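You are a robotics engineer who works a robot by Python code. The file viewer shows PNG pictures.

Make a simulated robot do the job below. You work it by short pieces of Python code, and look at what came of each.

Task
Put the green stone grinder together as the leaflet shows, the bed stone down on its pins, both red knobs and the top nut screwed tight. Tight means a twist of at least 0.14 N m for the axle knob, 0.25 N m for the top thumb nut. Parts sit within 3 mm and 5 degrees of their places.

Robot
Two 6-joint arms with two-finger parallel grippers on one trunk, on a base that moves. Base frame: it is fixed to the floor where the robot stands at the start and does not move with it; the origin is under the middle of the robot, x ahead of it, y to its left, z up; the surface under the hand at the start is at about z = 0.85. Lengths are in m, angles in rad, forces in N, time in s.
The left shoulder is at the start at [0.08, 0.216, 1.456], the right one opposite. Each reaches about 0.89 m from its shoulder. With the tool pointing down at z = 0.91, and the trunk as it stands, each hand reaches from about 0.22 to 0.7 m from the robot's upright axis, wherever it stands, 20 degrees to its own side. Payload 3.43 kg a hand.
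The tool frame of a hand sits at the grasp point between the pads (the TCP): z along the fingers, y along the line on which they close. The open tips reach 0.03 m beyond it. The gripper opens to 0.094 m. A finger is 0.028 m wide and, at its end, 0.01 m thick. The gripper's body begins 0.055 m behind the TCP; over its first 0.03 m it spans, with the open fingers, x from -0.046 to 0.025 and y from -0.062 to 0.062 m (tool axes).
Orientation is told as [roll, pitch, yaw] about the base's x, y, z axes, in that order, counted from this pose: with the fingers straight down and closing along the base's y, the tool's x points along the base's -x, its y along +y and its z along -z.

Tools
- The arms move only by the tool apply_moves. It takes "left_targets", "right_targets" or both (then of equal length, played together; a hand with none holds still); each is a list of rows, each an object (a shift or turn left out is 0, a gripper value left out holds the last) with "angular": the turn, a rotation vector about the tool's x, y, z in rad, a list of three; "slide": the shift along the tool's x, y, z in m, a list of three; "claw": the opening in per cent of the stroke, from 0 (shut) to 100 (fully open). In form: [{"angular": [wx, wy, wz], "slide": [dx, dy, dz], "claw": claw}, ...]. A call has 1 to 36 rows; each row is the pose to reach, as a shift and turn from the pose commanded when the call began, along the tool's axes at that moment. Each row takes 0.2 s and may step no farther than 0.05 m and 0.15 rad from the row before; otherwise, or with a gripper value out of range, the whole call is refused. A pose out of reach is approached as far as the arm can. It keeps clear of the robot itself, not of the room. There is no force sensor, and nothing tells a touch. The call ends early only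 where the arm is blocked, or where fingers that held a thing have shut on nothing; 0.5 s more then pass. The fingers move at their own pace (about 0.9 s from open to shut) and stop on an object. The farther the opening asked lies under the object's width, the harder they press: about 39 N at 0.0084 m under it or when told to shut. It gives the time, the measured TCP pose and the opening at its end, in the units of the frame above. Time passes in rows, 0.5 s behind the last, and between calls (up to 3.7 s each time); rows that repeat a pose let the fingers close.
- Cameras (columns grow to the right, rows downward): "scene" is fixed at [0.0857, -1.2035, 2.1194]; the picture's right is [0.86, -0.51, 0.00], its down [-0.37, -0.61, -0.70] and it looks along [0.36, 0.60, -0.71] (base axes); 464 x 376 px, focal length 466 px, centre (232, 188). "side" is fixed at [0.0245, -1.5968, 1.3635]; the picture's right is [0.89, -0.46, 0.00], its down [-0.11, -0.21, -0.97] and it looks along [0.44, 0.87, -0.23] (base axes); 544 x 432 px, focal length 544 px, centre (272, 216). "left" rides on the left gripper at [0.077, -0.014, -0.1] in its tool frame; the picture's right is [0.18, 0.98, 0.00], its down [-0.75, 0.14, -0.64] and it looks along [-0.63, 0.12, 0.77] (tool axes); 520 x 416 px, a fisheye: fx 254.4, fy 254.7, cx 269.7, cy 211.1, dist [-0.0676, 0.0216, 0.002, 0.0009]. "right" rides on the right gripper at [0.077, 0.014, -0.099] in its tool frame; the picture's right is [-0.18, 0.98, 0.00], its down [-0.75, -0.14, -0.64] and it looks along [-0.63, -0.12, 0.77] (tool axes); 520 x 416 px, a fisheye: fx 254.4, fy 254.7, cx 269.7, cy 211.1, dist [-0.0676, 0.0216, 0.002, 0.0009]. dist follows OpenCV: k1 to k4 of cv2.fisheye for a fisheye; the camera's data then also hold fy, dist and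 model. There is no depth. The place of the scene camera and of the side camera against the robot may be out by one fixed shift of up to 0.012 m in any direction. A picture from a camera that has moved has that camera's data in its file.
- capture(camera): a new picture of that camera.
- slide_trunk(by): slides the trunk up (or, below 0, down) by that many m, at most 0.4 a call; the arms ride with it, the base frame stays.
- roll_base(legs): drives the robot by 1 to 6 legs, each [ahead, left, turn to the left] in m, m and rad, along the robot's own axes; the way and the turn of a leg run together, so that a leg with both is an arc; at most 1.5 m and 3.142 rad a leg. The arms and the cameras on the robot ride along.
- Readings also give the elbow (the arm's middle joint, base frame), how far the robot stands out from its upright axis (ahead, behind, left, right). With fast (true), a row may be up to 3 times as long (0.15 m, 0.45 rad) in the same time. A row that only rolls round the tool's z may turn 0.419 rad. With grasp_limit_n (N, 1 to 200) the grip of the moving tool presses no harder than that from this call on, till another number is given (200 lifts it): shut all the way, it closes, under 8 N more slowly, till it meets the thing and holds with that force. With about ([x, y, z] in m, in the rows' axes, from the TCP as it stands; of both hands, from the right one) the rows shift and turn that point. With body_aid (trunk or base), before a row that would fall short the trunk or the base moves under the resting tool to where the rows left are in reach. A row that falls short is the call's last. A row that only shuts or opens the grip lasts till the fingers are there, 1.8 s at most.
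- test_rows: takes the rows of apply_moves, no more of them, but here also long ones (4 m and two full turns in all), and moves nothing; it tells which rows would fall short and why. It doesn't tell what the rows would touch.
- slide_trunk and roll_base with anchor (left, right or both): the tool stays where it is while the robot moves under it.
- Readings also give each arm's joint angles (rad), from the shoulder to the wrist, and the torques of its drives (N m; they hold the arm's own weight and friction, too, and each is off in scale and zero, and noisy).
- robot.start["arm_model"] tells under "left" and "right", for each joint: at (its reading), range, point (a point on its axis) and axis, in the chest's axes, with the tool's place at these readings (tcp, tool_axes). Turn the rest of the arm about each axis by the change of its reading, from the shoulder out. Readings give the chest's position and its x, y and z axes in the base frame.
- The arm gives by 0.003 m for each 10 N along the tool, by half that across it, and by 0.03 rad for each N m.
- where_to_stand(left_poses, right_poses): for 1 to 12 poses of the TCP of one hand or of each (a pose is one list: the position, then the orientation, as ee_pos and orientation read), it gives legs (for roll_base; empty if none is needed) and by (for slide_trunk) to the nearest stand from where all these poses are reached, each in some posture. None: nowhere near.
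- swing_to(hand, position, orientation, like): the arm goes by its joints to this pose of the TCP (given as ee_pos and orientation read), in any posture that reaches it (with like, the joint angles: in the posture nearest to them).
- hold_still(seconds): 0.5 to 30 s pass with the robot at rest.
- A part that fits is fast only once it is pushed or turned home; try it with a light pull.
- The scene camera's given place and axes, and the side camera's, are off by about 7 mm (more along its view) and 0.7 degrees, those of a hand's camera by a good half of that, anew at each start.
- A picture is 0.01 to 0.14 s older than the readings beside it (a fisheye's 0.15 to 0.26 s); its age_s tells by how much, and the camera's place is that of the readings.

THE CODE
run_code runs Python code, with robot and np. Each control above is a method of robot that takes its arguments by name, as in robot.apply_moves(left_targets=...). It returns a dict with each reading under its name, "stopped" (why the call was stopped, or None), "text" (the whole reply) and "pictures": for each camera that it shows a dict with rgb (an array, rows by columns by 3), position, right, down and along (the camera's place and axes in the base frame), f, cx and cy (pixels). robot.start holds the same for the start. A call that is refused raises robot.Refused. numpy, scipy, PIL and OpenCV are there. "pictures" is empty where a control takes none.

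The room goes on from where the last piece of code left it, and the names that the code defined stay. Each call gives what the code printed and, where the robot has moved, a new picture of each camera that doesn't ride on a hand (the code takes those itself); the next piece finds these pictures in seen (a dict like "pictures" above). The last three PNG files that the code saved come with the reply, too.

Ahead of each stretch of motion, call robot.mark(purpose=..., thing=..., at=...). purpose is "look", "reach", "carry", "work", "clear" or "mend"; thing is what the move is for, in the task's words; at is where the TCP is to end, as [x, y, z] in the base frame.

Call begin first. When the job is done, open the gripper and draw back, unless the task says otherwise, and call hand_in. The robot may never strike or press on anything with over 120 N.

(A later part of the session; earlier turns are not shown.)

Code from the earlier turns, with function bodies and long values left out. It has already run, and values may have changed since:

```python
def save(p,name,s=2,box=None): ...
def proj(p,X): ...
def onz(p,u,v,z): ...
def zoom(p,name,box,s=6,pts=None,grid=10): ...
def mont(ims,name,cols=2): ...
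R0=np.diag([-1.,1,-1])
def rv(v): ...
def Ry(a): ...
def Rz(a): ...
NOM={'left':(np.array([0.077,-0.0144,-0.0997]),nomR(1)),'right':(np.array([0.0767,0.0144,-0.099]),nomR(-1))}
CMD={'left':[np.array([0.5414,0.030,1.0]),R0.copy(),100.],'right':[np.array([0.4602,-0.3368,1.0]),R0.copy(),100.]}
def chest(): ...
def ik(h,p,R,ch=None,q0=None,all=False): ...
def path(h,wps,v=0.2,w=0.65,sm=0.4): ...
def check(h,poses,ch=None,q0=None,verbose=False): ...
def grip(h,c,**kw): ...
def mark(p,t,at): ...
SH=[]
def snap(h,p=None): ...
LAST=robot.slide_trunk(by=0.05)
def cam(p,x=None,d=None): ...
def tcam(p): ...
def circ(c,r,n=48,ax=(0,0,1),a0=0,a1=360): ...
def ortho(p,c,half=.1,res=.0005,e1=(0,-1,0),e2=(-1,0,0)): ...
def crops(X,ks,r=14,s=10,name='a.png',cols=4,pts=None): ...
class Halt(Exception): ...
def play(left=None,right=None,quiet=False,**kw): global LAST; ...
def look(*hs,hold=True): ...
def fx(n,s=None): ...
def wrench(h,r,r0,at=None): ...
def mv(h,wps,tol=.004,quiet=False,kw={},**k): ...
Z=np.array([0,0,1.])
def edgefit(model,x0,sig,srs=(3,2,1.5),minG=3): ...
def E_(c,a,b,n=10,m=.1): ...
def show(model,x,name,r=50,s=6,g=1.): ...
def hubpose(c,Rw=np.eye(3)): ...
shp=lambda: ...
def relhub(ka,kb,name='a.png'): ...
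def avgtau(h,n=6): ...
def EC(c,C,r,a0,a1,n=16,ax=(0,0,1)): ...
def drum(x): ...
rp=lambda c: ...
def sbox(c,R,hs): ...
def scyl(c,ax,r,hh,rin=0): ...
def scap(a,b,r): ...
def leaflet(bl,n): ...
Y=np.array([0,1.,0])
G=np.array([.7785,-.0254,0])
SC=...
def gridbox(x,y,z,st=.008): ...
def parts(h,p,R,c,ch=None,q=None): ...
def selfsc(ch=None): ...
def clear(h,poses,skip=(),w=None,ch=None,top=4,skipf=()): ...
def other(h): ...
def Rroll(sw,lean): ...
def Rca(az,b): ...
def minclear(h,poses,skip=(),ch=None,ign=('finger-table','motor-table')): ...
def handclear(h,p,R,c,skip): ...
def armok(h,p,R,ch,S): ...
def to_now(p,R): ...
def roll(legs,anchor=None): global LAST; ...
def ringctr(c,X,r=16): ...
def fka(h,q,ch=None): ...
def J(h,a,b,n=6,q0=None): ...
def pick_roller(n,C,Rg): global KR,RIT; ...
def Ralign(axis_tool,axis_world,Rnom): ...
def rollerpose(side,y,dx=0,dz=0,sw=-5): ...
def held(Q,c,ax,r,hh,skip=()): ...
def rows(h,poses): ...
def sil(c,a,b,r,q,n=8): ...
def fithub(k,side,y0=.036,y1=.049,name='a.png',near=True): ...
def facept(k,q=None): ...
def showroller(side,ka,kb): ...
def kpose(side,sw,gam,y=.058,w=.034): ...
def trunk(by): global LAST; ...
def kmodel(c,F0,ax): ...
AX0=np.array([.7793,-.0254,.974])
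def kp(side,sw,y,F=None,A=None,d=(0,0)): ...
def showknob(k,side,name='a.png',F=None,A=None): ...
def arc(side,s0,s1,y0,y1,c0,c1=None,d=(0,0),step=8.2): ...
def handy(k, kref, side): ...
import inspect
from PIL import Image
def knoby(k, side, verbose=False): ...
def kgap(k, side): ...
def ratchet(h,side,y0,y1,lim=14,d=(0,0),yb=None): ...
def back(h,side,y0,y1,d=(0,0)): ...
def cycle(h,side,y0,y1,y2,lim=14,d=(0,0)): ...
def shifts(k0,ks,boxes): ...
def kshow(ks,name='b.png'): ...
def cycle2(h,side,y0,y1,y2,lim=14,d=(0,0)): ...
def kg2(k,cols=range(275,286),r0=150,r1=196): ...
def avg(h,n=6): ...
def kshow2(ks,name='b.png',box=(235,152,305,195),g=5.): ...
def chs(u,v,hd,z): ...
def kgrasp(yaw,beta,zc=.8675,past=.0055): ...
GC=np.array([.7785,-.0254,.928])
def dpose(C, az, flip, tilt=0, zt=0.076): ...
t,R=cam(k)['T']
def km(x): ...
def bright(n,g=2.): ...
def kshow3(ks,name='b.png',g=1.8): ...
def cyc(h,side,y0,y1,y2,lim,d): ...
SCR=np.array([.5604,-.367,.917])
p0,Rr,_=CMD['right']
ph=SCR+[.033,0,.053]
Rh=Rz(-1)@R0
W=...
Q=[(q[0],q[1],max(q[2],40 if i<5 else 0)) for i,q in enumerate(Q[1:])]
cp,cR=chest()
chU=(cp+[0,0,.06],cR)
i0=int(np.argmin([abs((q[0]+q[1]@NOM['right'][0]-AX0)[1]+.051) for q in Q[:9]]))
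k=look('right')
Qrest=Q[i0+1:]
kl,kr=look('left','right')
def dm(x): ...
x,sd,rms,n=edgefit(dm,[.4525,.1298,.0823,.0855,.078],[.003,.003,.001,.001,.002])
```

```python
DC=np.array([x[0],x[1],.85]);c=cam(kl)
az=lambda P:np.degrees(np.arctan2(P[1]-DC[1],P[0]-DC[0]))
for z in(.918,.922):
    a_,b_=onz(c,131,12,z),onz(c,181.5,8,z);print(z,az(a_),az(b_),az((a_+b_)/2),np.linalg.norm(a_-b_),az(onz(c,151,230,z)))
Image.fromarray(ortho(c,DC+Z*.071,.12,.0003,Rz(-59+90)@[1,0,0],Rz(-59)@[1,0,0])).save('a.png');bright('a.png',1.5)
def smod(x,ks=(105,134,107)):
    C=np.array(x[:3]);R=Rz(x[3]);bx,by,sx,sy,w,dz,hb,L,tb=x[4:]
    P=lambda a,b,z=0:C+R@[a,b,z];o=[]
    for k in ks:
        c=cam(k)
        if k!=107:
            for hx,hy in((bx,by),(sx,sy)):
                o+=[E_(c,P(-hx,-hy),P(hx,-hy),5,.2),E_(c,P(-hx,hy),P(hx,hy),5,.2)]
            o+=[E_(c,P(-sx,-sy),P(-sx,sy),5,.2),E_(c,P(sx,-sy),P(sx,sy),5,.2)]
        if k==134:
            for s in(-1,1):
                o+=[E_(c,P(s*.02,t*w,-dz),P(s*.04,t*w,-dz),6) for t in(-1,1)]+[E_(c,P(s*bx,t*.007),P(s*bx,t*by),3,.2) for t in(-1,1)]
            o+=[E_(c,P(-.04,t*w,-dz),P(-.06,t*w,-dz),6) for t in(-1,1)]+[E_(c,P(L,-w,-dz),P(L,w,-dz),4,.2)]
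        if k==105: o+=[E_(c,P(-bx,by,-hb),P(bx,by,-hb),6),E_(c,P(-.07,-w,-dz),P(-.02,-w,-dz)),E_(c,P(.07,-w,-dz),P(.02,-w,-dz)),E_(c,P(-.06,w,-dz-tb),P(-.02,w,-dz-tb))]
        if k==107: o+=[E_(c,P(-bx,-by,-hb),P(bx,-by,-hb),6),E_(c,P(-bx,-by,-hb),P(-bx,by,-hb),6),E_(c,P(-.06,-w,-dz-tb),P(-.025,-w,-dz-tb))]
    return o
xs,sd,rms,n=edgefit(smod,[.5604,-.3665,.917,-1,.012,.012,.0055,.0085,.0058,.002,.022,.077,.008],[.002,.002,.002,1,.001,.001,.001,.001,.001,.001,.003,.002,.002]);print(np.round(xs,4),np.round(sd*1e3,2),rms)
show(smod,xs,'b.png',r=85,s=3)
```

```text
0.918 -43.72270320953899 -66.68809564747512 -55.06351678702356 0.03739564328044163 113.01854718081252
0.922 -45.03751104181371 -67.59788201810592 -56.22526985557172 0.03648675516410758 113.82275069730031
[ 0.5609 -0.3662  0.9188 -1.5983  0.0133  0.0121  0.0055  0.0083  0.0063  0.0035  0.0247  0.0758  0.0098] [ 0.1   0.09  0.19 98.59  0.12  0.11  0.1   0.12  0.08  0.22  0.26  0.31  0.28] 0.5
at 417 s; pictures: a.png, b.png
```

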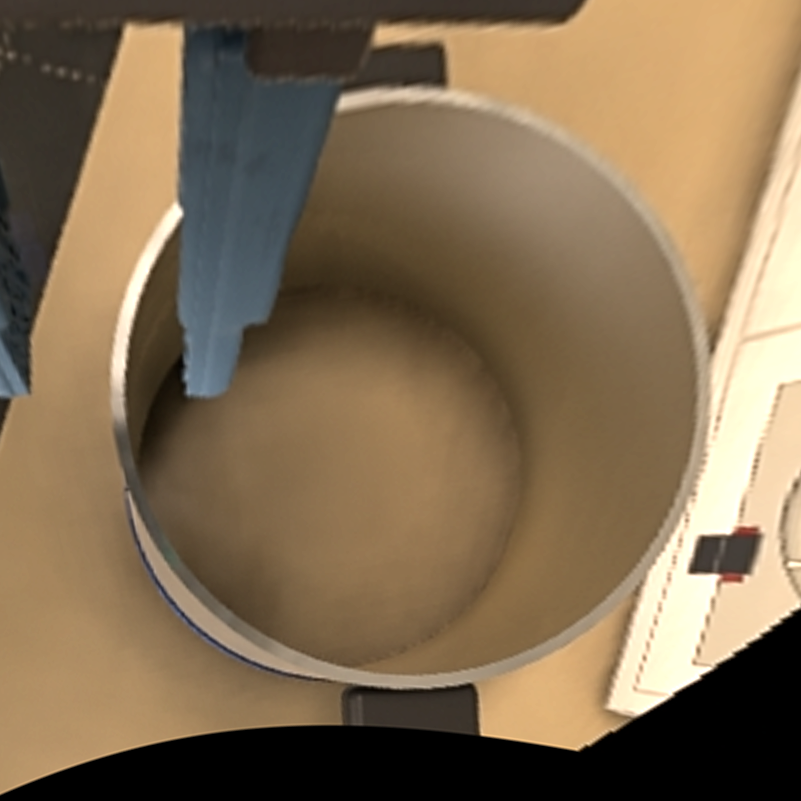

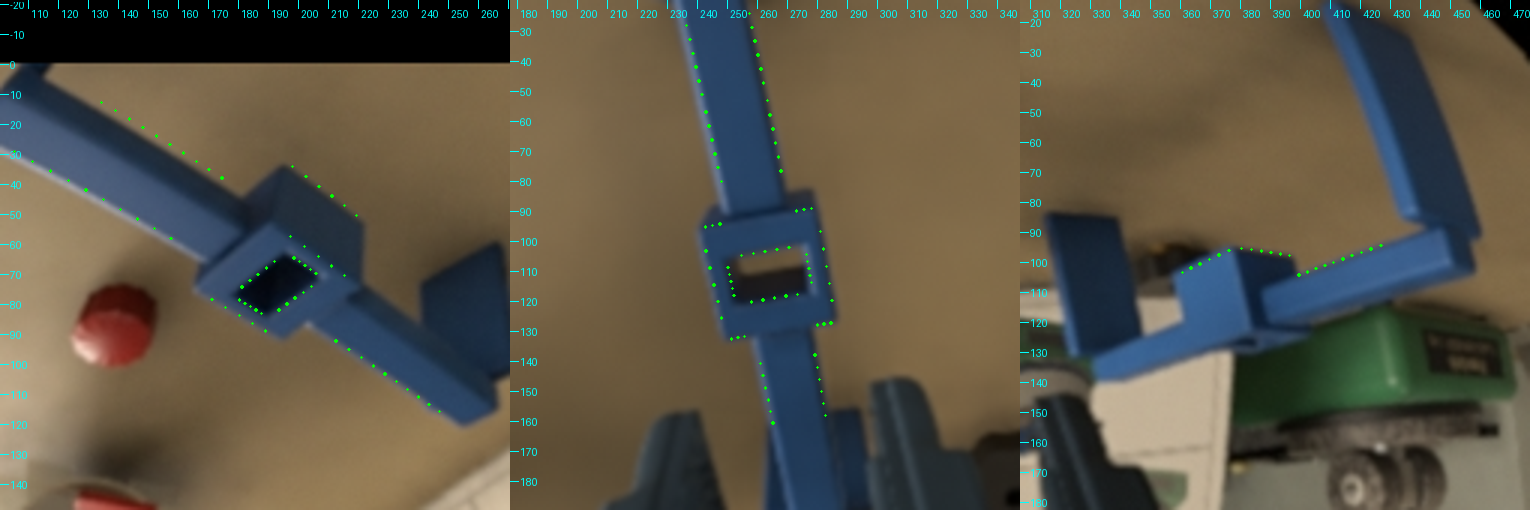

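```python
SCR=xs[:3].copy();SYAW=xs[3];RW=.0838
pd_,Rd_=dpose(DC,213.75,-1,zt=.063)
Rs_=Rz(SYAW)@R0;ps_=SCR+Rz(SYAW)@[.032,0,0]+Z*(.9335-SCR[2])
QL=path('left',[(pd_+Z*.05,Rd_,28,.1),(pd_,Rd_,22,.08)]);QR=path('right',[(ps_+Z*.02,Rs_,30,.06),(ps_,Rs_,27,.05)])
print(check('left',QL),clear('left',QL,top=5));print(check('right',QR),clear('right',QR,top=3))
mark('reach','drum',pd_);r=play(left=QL,right=QR)
kl,kr=look('left','right')
mont([zoom(cam(kl),None,(20,0,400,280),2,grid=20,pts=circ(DC+Z*.078,.0861,60)),zoom(cam(kr),None,(100,0,480,280),2,grid=20,pts=np.array([SCR]))],'a.png')
```

```text
(np.float64(0.107), np.float64(0.05), array([-0.6663, -0.5398,  0.    ,  2.2325, -0.0001, -1.6927,  2.7893])) upper-other -110@1, elbow-other -95@1, fore-other -88@0, ball-other -80@0, cam-other -30@0
(np.float64(0.04), np.float64(0.03), array([ 0.3764, -0.012 ,  0.    ,  1.8727,  0.    , -1.8607, -0.3117])) finger-scraper -2@5, finger-table 54@5, finger-nut 61@5
left pos [0.3841 0.0811 0.9126] err mm [ 1.2 -1.2 -0.4] rot err [0.002 0.004 0.007] open 0.022 
   q [-0.674, -0.536, 0.0, 2.229, 0.002, -1.696, 2.806] tau [0.62, -1.2, -0.68, 9.53, -0.25, 0.02, -0.22]
right pos [ 0.593  -0.368   0.9335] err mm [ 0.1 -0.9 -0. ] rot err [ 0.005  0.002 -0.   ] open 0.026 
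   q [0.384, -0.014, 0.0, 1.876, 0.002, -1.864, -0.318] tau [1.4, 8.13, -0.81, 5.37, 0.01, -0.26, 0.17]
t 418.8 chest [0.1776, -0.0388, 1.4458] base [0.1775, -0.0381, 0.037]
snap 135 left cam-implied tcp - read [-0.8 -0.2 -0.4] - cmd [ 0.6 -1.4 -0.6] [0.0012 0.0009 0.0012]
snap 136 right cam-implied tcp - read [-0.   0.3 -0.4] - cmd [ 0.1 -0.6 -0.3] [-0.0015 -0.0021  0.0001]
 view 135 n 4 tcp [0.3835 0.0811 0.9127] -cmd mm [ 0.6 -1.2 -0.3] rot [0.0012 0.0032 0.0083]
 view 136 n 0 tcp [ 0.593  -0.3678  0.9334] -cmd mm [ 0.1 -0.7 -0.1] rot [ 0.0023  0.0009 -0.0001]
at 419 s; pictures: scene, side, a.png
```

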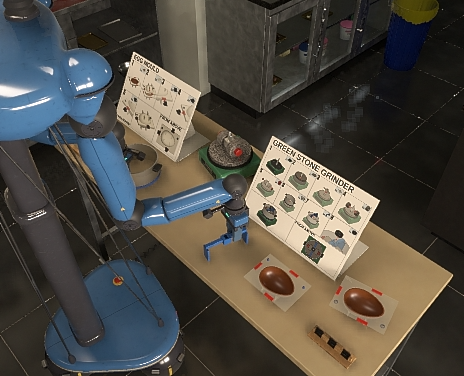

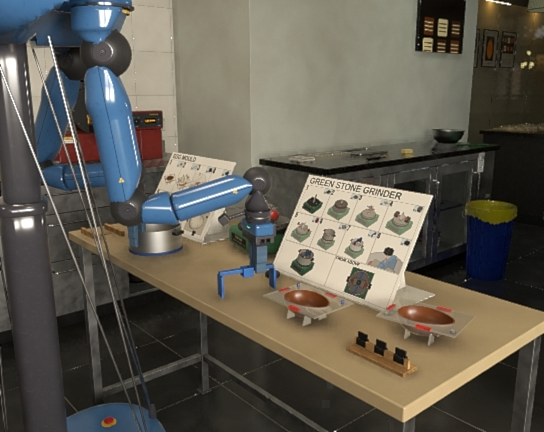

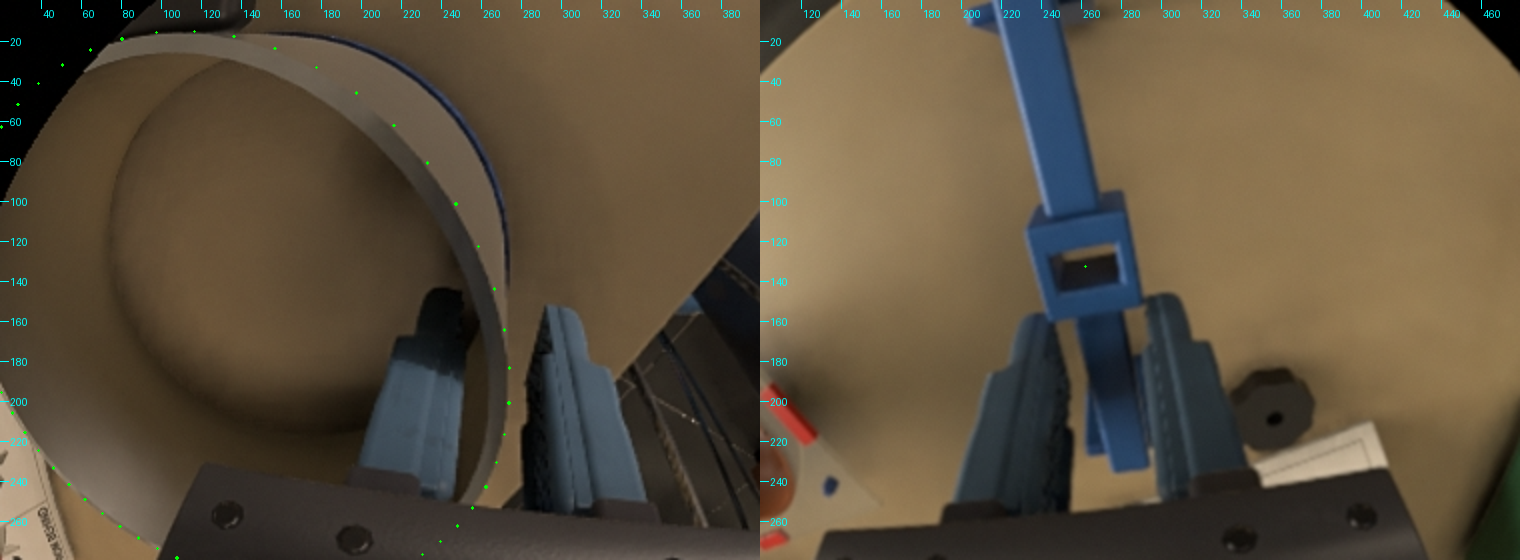

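```python
r=play(left=[(pd_,Rd_,0)],right=[(ps_,Rs_,0)],grasp_limit_n=200);r0=r
if not(.002<r['left_opening']<.008 and .008<r['right_opening']<.015): raise Halt('width')
k0l=snap('left')['id'];k0r=snap('right')['id']
mark('carry','drum',pd_+Z*.058);trunk(.058)
kl,kr=look('left','right',hold=False)
for k in(kl,kr): SH[k]['rgb']=avg(SH[k]['h']).astype(np.uint8)
print(wrench('left',LAST,r0))
mont([zoom(cam(k),None,(20,0,400,280),2,grid=20) for k in(k0l,kl)]+[zoom(cam(k),None,(100,0,480,280),2,grid=20) for k in(k0r,kr)],'a.png')
```

```text
left pos [0.3842 0.0813 0.9126] err mm [ 1.3 -1.  -0.4] rot err [0.001 0.003 0.012] open 0.0071 
   q [-0.674, -0.536, 0.0, 2.229, 0.0, -1.695, 2.808] tau [0.01, -0.59, -0.69, 9.46, -0.24, 0.03, -0.25]
right pos [ 0.5931 -0.368   0.9333] err mm [ 0.2 -0.9 -0.2] rot err [ 0.003  0.002 -0.   ] open 0.0129 
   q [0.384, -0.014, 0.0, 1.874, 0.002, -1.862, -0.318] tau [1.14, 8.72, -0.95, 5.01, 0.03, -0.22, 0.17]
t 420.3 chest [0.1775, -0.0387, 1.4458] base [0.1775, -0.0381, 0.037]
snap 137 left cam-implied tcp - read [-0.7 -0.2 -0.5] - cmd [ 0.6 -1.2 -0.9] [ 0.0017  0.0004 -0.0004]
snap 138 right cam-implied tcp - read [-0.   0.3 -0.3] - cmd [ 0.2 -0.5 -0.5] [-0.0014 -0.002   0.0002]
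left pos [0.3831 0.0809 0.97  ] err mm [ 0.2 -1.4 -0.1] rot err [-0.002  0.002  0.01 ] open 0.0071 
   q [-0.675, -0.536, 0.0, 2.231, 0.003, -1.698, 2.805] tau [0.39, 0.58, -0.69, 10.57, -0.6, -0.02, -0.21]
right pos [ 0.5912 -0.368   0.9909] err mm [-1.7 -0.9  0.3] rot err [ 0.003  0.002 -0.   ] open 0.0129 
   q [0.384, -0.014, 0.0, 1.878, 0.002, -1.864, -0.318] tau [1.44, 9.19, -1.12, 5.32, 0.0, -0.21, 0.12]
t 422.1 chest [0.1767, -0.0392, 1.5029] base [0.1775, -0.0381, 0.037]
snap 139 left cam-implied tcp - read [ 0.2 -1.2 -0. ] - cmd [ 0.5 -2.6 -0.1] [ 0.0033  0.0047 -0.003 ]
snap 140 right cam-implied tcp - read [ 1.7 -0.4  0.9] - cmd [ 0.1 -1.3  1.2] [-0.0002 -0.0027 -0.0002]
 view 139 n 6 tcp [0.3834 0.0804 0.9705] -cmd mm [ 0.5 -1.9  0.4] rot [0.0007 0.0045 0.0085]
 view 140 n 0 tcp [ 0.5921 -0.3682  0.9914] -cmd mm [-0.8 -1.1  0.8] rot [ 0.0029  0.0006 -0.0002]
(array([-2.7255, -0.5324, -3.6424]), array([-0.2088, -0.3824, -0.0388]))
at 422 s; pictures: scene, side, a.png
```

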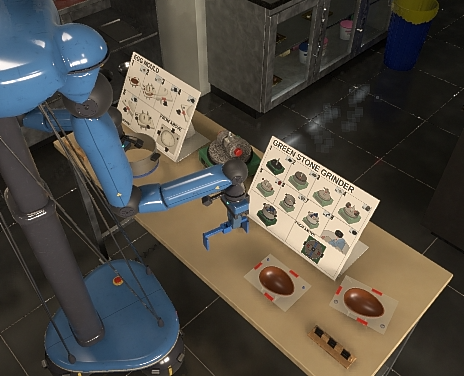

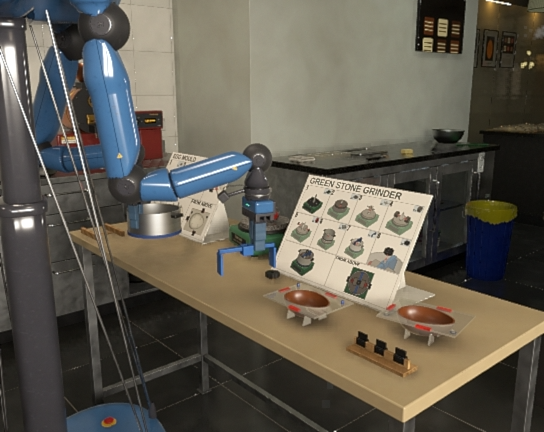

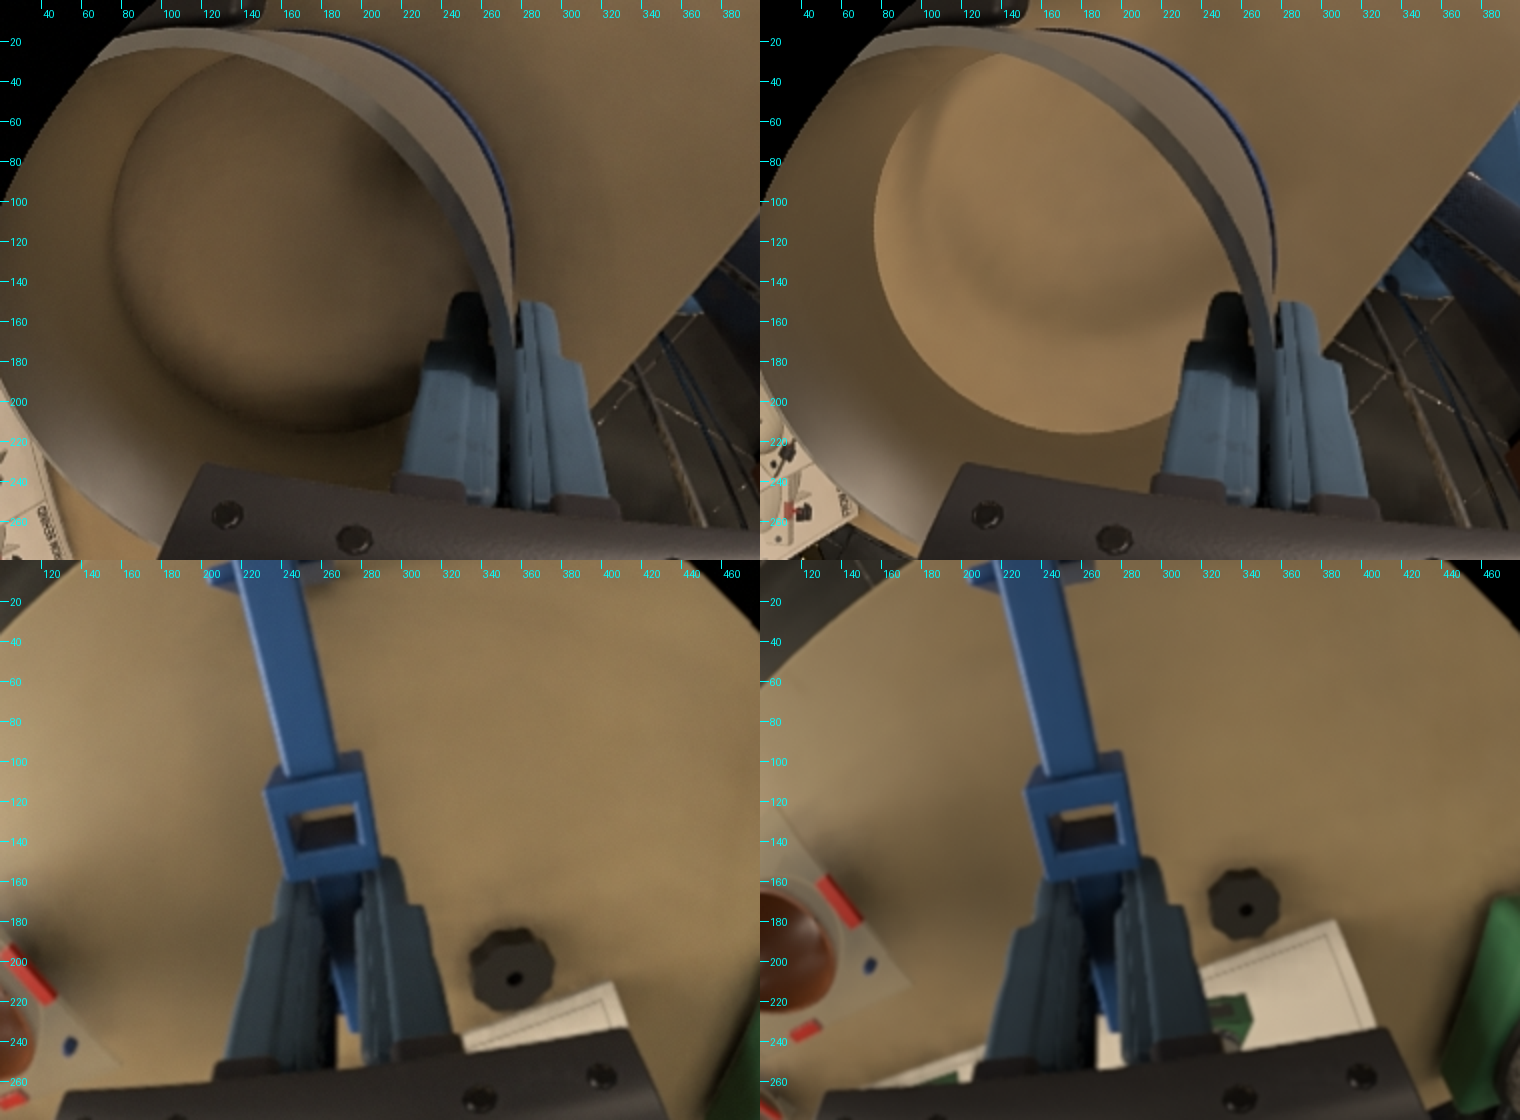

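```python
for n_ in('drum','handle','scraper'): SC.pop(n_,None)
def dfit(k,plot=True):
    c=tcam(k)
    def m(x):
        B=np.array(x[:3]);A=rv([x[3],x[4],0])@-Z;o=[]
        for C_,r_,a0,a1 in((B,x[5],0,360),(B+A*x[7],x[5],0,360),(B+A*x[7],x[6],0,360)):
            _,X,T=EC(c,C_,r_,a0,a1,90,A);uv=proj(c,circ([0,-.0838,.063-(0 if C_ is B else .078)],r_,90,-Z))
            if C_ is B: ok=(uv[:,0]<215)&((uv[:,0]<125)|(uv[:,1]>150))
            else: ok=(np.hypot(uv[:,0]-270,uv[:,1]-211)<268)&(uv[:,0]>3)&(((uv[:,1]<140)&(uv[:,0]>60))|((uv[:,0]<70)&(uv[:,1]>180)&(uv[:,1]<262)))
            o.append((c,X[ok],T[ok]))
        return o
    x,sd,rms,n=edgefit(m,[0,-.0838,.063,0,0,.0822,.086,.078],[.002,.002,.001,.01,.01,.0003,.0003,.0005]);print(np.round(x,4),np.round(sd*1e3,2),rms,n)
    if plot: zoom(c,'a.png',(0,0,330,280),4,grid=20,pts=np.vstack([X for _,X,_ in m(x)]))
    return x[:3],rv([x[3],x[4],0])@-Z
DB,DA=dfit(139);t,R=cam(137)['T'];print(t+R@DB,R@DA)
def dp(C,yaw=0,tilt=0):
    R=Ry(-tilt)@Rz(yaw)@Ralign(DA,Z,Rz(90)@R0);return np.array(C)-R@DB,R
def dclear(Q):
    X=np.vstack([circ(DB+DA*z,r,72,DA) for z in(0,.02,.04,.06,.078) for r in(.0822,.087)]+[DB+DA*.066+[s*.105,t*.02,0] for s in(-1,1) for t in(-1,1)]);res={}
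    for i,ps in enumerate(Q):
        for sn,f in {**SC,**selfsc()}.items():
            d=f(ps[0]+X@ps[1].T).min()
            if d<res.get(sn,(9,))[0]: res[sn]=(d,i)
    return ', '.join('%s %.0f@%d'%(k,v[0]*1e3,v[1]) for k,v in sorted(res.items(),key=lambda kv:kv[1][0])[:8])
GC=np.array([G[0]+.0005,G[1],.928]);other('left')
W=[(*dp([.50,.035,.965],20,4),0),(*dp([.60,-.02,1.025],5,12),0),(*dp([.70,-.0254,1.035],0,13),0),(*dp([.774,-.0254,1.02],0,9),0,.15),(*dp(GC+Z*.05,0,2),0,.1),(*dp(GC+Z*.028),0,.06)]
Q=path('left',W);print(len(Q),check('left',Q),clear('left',Q,w=.007,top=5));print(dclear(Q))
```

```text
Traceback (most recent call last):
  File "code140", line 15, in <module>
    DB,DA=dfit(139);t,R=cam(137)['T'];print(t+R@DB,R@DA)
          ~~~~^^^^^
  File "code140", line 12, in dfit
    x,sd,rms,n=edgefit(m,[0,-.0838,.063,0,0,.0822,.086,.078],[.002,.002,.001,.01,.01,.0003,.0003,.0005]);print(np.round(x,4),np.round(sd*1e3,2),rms,n)
               ~~~~~~~^^^^^^^^^^^^^^^^^^^^^^^^^^^^^^^^^^^^^^^^^^^^^^^^^^^^^^^^^^^^^^^^^^^^^^^^^^^^^^^^^^
  File "code52", line 20, in edgefit
    s=least_squares(f,x,x_scale=sig,loss='soft_l1');x=s.x
  File "code52", line 19, in <lambda>
    f=lambda x:np.concatenate([(((proj(c,X)-e)*n).sum(1)/.5)[ok] for (c,X,T),(e,n,ok) in zip(model(x),E)]+[(x-x0)/sig])
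                                  ~~~~~~~~~^~
ValueError: operands could not be broadcast together with shapes (50,2) (49,2)
at 422 s; pictures: none, as the robot has not moved
```

```python
def dfit(k,plot=True):
    c=tcam(k)
    def m(x):
        B=np.array(x[:3]);A=rv([x[3],x[4],0])@-Z;o=[]
        for C_,r_,a0,a1 in((B,x[5],0,360),(B+A*x[7],x[5],0,360),(B+A*x[7],x[6],0,360)):
            _,X,T=EC(c,C_,r_,a0,a1,90,A);uv=proj(c,circ([0,-.0838,.063-(0 if C_ is B else .078)],.084,90,-Z))
            if C_ is B: ok=(uv[:,0]<215)&((uv[:,0]<125)|(uv[:,1]>150))
            else: ok=(np.hypot(uv[:,0]-270,uv[:,1]-211)<268)&(uv[:,0]>3)&(((uv[:,1]<140)&(uv[:,0]>60))|((uv[:,0]<70)&(uv[:,1]>180)&(uv[:,1]<262)))
            o.append((c,X[ok],T[ok]))
        return o
    x,sd,rms,n=edgefit(m,[0,-.0838,.063,0,0,.0822,.086,.078],[.002,.002,.001,.01,.01,.0003,.0003,.0005]);print(np.round(x,4),np.round(sd*1e3,2),rms,n)
    if plot: zoom(c,'a.png',(0,0,330,280),4,grid=20,pts=np.vstack([X for _,X,_ in m(x)]))
    return x[:3],rv([x[3],x[4],0])@-Z
DB,DA=dfit(139);t,R=cam(137)['T'];print(t+R@DB,R@DA)
def dp(C,yaw=0,tilt=0):
    R=Ry(-tilt)@Rz(yaw)@Ralign(DA,Z,Rz(90)@R0);return np.array(C)-R@DB,R
def dclear(Q):
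    X=np.vstack([circ(DB+DA*z,r,72,DA) for z in(0,.02,.04,.06,.078) for r in(.0822,.087)]+[DB+DA*.066+[s*.105,t*.02,0] for s in(-1,1) for t in(-1,1)]);res={}
    for i,ps in enumerate(Q):
        for sn,f in {**SC,**selfsc()}.items():
            d=f(ps[0]+X@ps[1].T).min()
            if d<res.get(sn,(9,))[0]: res[sn]=(d,i)
    return ', '.join('%s %.0f@%d'%(k,v[0]*1e3,v[1]) for k,v in sorted(res.items(),key=lambda kv:kv[1][0])[:8])
GC=np.array([G[0]+.0005,G[1],.928]);other('left')
W=[(*dp([.50,.035,.965],20,4),0),(*dp([.60,-.02,1.025],5,12),0),(*dp([.70,-.0254,1.035],0,13),0),(*dp([.774,-.0254,1.02],0,9),0,.15),(*dp(GC+Z*.05,0,2),0,.1),(*dp(GC+Z*.028),0,.06)]
Q=path('left',W);print(len(Q),check('left',Q),clear('left',Q,w=.007,top=5));print(dclear(Q))
```

```text
[ 0.0003 -0.0822  0.0621 -0.0082  0.0035  0.0824  0.0862  0.0772] [0.25 0.27 0.53 1.43 1.67 0.24 0.25 0.28] 0.19 [47, 23, 23]
[0.4516 0.1275 0.8501] [0.0078 0.0061 1.    ]
16 (np.float64(0.066), np.float64(0.14), array([-0.4678,  0.3959,  0.    ,  1.4149, -0.007 , -1.8045,  2.0001])) elbow-rodA 11@3, upper-rodA 14@6, fore-rodA 17@3, finger-rollerR 41@15, finger-rollerL 41@15
stone 12@15, knobR 16@15, knobL 17@15, axle 20@15, stud 21@8, rollerL 25@15, rollerR 25@15, plate 28@15
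at 422 s; pictures: a.png
```

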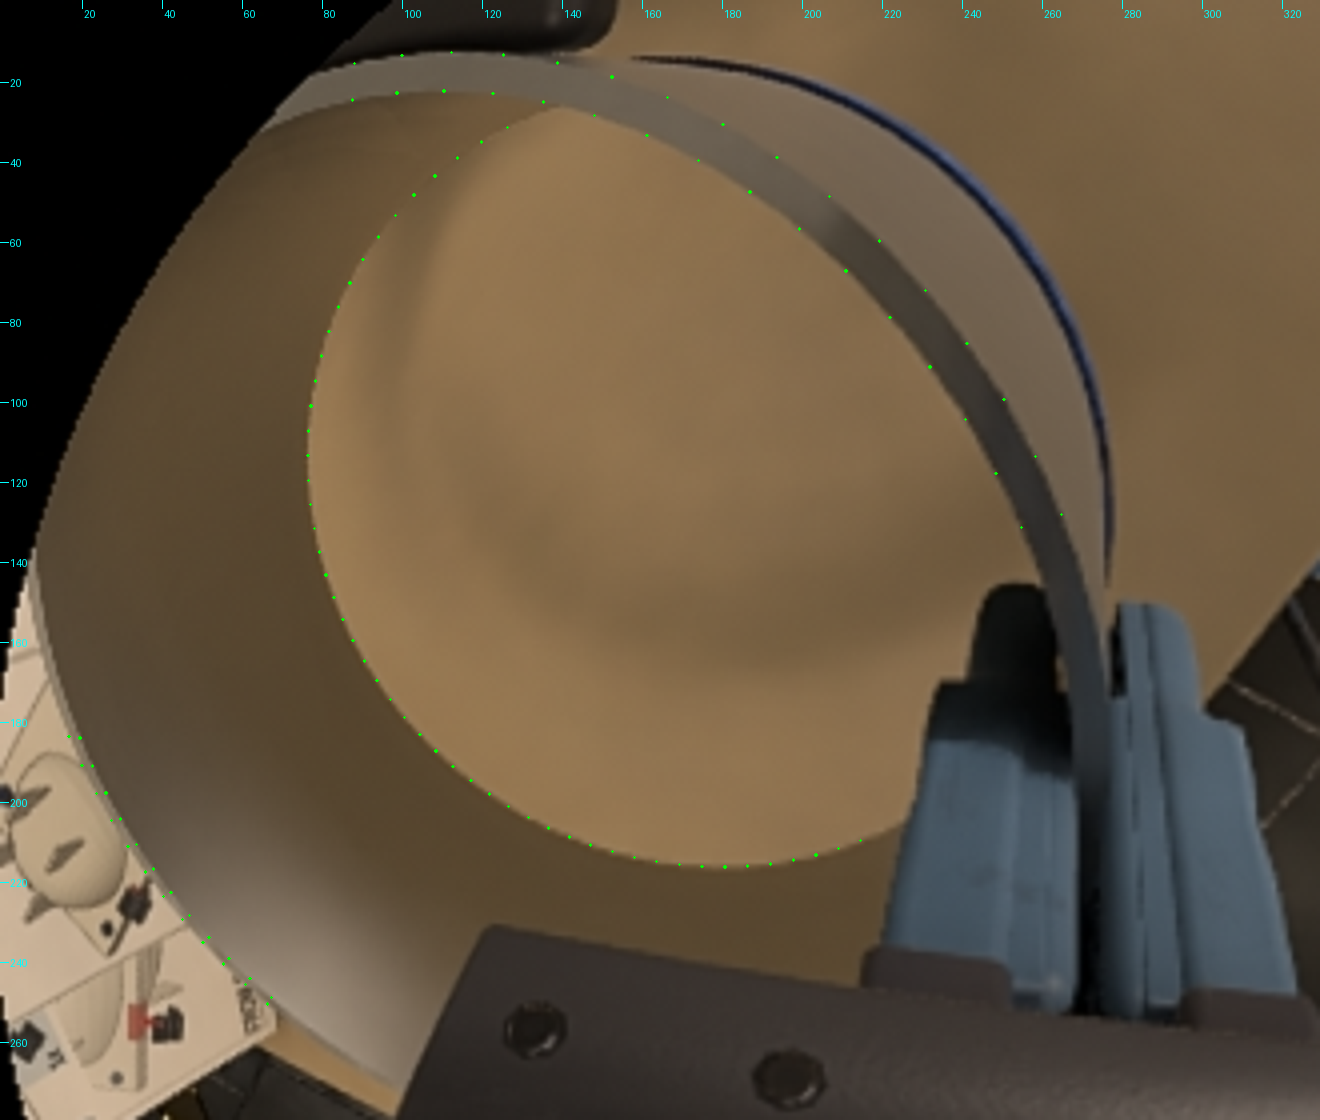

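```python
W[0]=(*dp([.515,.05,.965],20,4),0);W[1]=(*dp([.615,-.012,1.025],5,12),0)
Q=path('left',W);print(len(Q),check('left',Q),clear('left',Q,w=.007,top=4));print(dclear(Q))
mark('carry','drum',dp(GC)[0]);r=mv('left',W)
k=look('left');SH[k]['rgb']=avg('left').astype(np.uint8);rfree=LAST
t,R=cam(k)['T'];print('drum bottom',t+R@DB-GC,R@DA)
zoom(cam(k),'a.png',(0,0,330,280),4,grid=20,pts=np.vstack([circ(GC+Z*.016,.080,60),t+circ(DB,.0824,30,DA)@R.T]));bright('a.png',1.4)
```

```text
16 (np.float64(0.073), np.float64(0.12), array([-0.4678,  0.3959,  0.    ,  1.4149, -0.007 , -1.8045,  2.0001])) elbow-rodA 14@3, upper-rodA 15@6, fore-rodA 20@3, finger-rollerR 41@15
stone 12@15, knobR 16@15, knobL 17@15, axle 20@15, stud 21@8, rollerL 25@15, rollerR 25@15, plate 28@15
left pos [ 0.6981 -0.0246  1.0193] err mm [1.8 0.7 1.9] rot err [ 0.001 -0.003  0.008] open 0.0071 
   q [-0.471, 0.393, 0.0, 1.422, -0.009, -1.806, 2.009] tau [0.15, 19.18, -0.63, 11.2, -0.51, 0.1, -0.16]
t 425.8 chest [0.1772, -0.0393, 1.5029] base [0.1775, -0.0381, 0.037]
snap 141 left cam-implied tcp - read [-0.5 -0.7 -1.7] - cmd [ 1.2 -0.2  0.3] [ 0.001  -0.0005 -0.0032]
 view 141 n 0 tcp [ 0.6977 -0.0251  1.0186] -cmd mm [1.5 0.2 1.2] rot [ 0.0021 -0.003   0.0066]
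drum bottom [0.0016 0.0008 0.0294] [-0.003  -0.0021  1.    ]
at 426 s; pictures: scene, side, a.png
```

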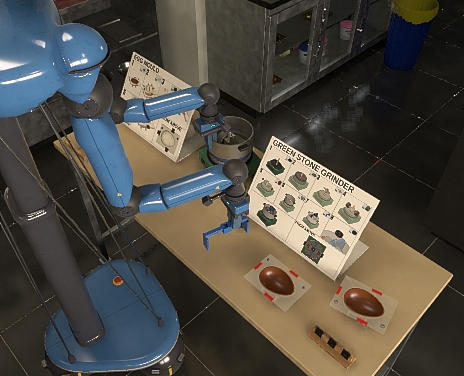

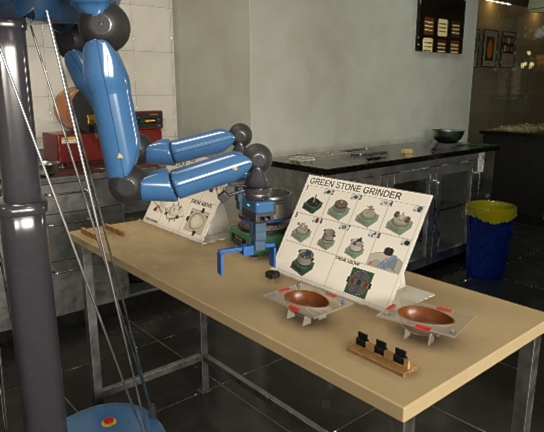

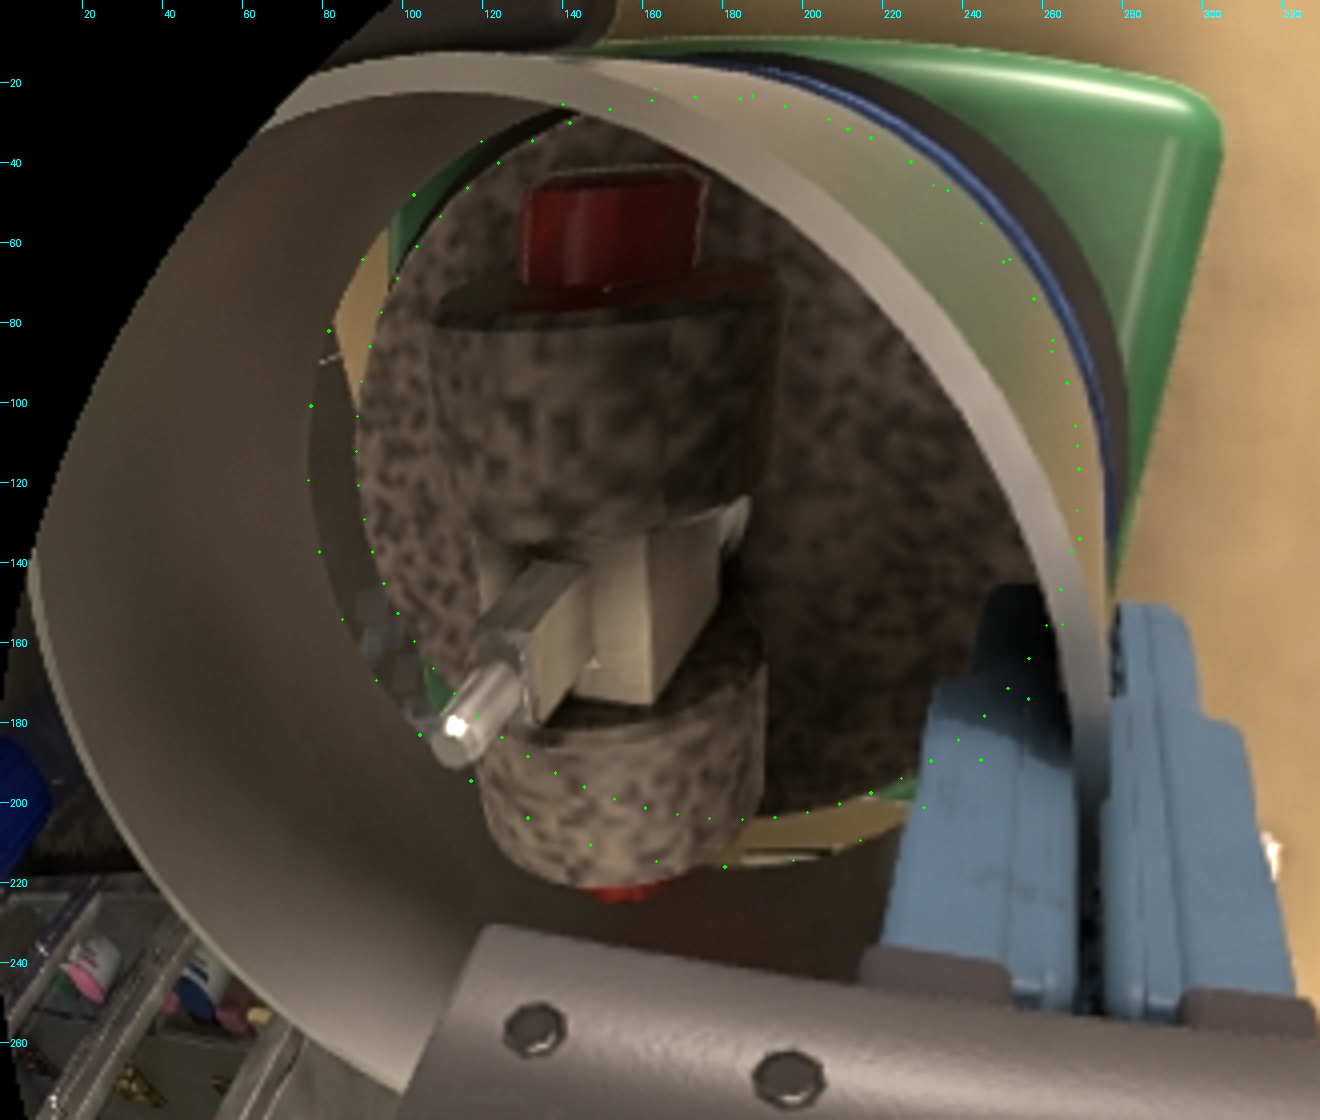

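```python
c=cam(k)
def sm_(x):
    C=GC+[x[0],x[1],.016+x[2]];return [EC(c,C,.080,-70,20,24),EC(c,C,.080,112,135,8),EC(c,C-Z*.016,x[3],-160,-115,10)]
x,sd,rms,n=edgefit(sm_,[0,0,0,.088],[.002,.002,.001,.002],srs=(2,1.5));print(np.round(x*1e3,2),rms,n)
off=(t+R@DB-GC)[:2]-x[:2];print('offset',off)
GD=GC-np.r_[off,0]*.9
W=[(*dp(GD+Z*.022),0,.03),(*dp(GD+Z*.008),0,.025)]
r=mv('left',W,tol=.005);print(wrench('left',r,rfree))
k=snap('left')['id'];zoom(cam(k),'a.png',(0,0,330,280),3,grid=20);bright('a.png',1.4)
```

```text
[-0.28 -0.7   0.62 88.  ] 0.33 [24, 8, 0]
offset [0.0019 0.0015]
left pos [ 0.6957 -0.0271  0.9983] err mm [ 1.2 -0.4  0.9] rot err [ 0.002 -0.004  0.008] open 0.0071 
   q [-0.476, 0.382, 0.0, 1.374, -0.01, -1.745, 2.016] tau [0.58, 19.36, -0.71, 10.54, -0.25, 0.05, -0.28]
t 427.6 chest [0.1773, -0.0392, 1.5029] base [0.1775, -0.0381, 0.037]
(array([-0.7366, -0.4016,  0.5912]), array([ 0.1686, -0.3122,  0.081 ]))
snap 142 left cam-implied tcp - read [ 0.2  1.  -1.5] - cmd [ 1.3  0.6 -0.6] [ 0.0004 -0.0026 -0.0018]
at 428 s; pictures: scene, side, a.png
```

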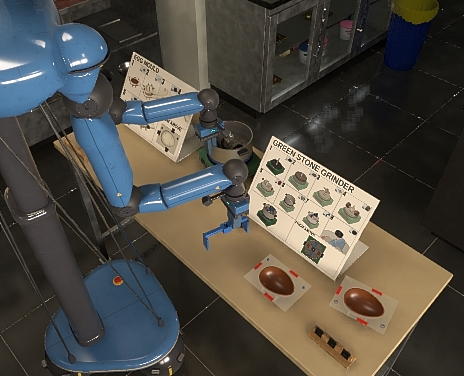

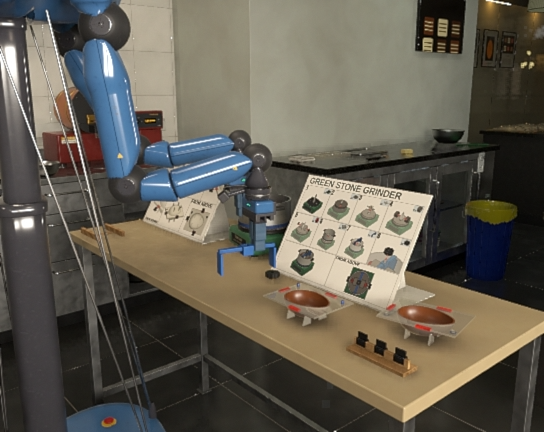

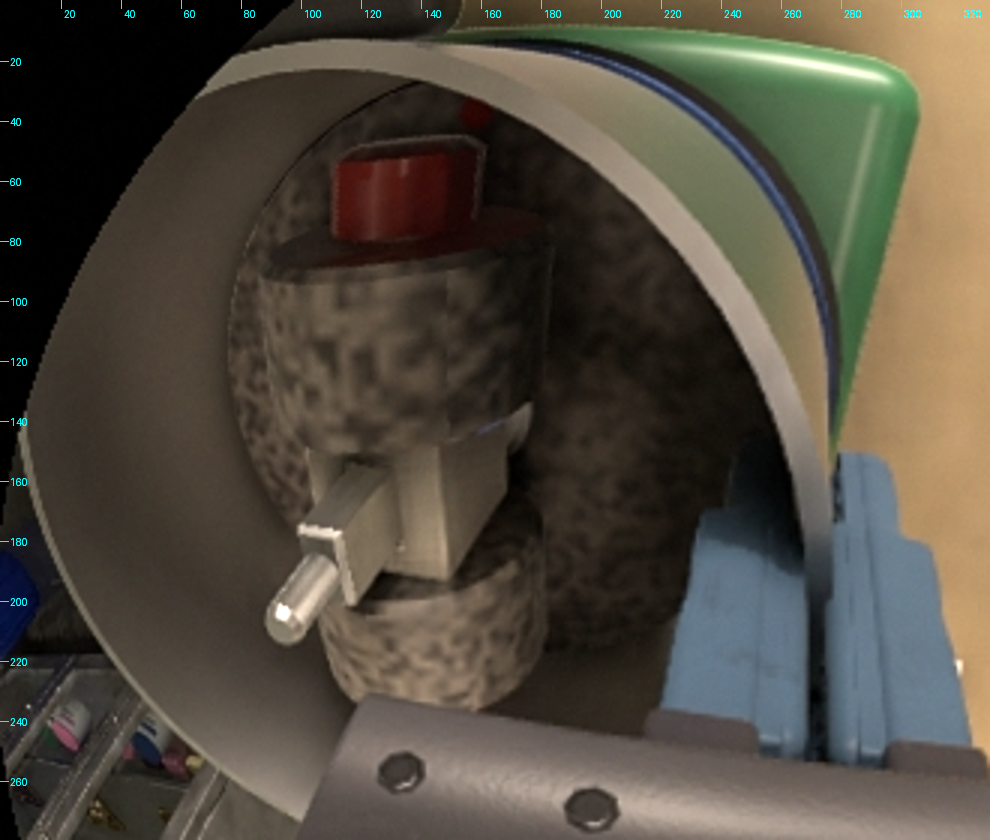

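```python
r8=LAST
r=mv('left',[(*dp(GD-Z*.004),0,.02)],tol=.006);print(wrench('left',r,r8))
k=look('left');t,R=cam(k)['T'];print('drum bottom',t+R@DB-GC,R@DA,wrench('left',LAST,r8));dfit(k,False)
zoom(cam(k),'a.png',(0,0,330,280),3,grid=20);bright('a.png',1.4)
S={n:robot.capture(camera=n)['pictures'][n] for n in('scene','side')}
crops(GC+Z*.03,[fx('scene',S),fx('side',S)],r=45,s=7,name='b.png',cols=2,pts=circ(GC,.088,24))
```

```text
left pos [ 0.6949 -0.026   0.9896] err mm [0.4 0.7 4.2] rot err [ 0.001 -0.01   0.009] open 0.0071 
   q [-0.475, 0.38, 0.0, 1.351, -0.01, -1.717, 2.018] tau [-0.61, 14.14, -0.73, 7.22, 0.1, -0.11, -0.27]
t 428.8 chest [0.1793, -0.0387, 1.5036] base [0.1774, -0.0381, 0.037]
(array([1.6675, 1.9235, 9.9246]), array([-0.1455,  0.0819, -0.0123]))
snap 143 left cam-implied tcp - read [ 0.1 -1.2  0.1] - cmd [ 0.5 -0.4  4.3] [-0.0007  0.0001  0.0003]
 view 143 n 0 tcp [ 0.695  -0.0265  0.9897] -cmd mm [0.4 0.2 4.3] rot [ 0.0002 -0.0097  0.0093]
drum bottom [-0.0007 -0.0004  0.0011] [-0.0097 -0.0003  1.    ] (array([ 1.8908,  1.1863, 10.5444]), array([-0.0533,  0.338 , -0.0104]))
[ 0.0003 -0.0829  0.0626 -0.0001  0.0031  0.0822  0.0861  0.0779] [0.26 0.37 0.54 2.69 2.51 0.2  0.21 0.31] 0.72 [23, 25, 26]
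at 429 s; pictures: scene, side, a.png, b.png
```

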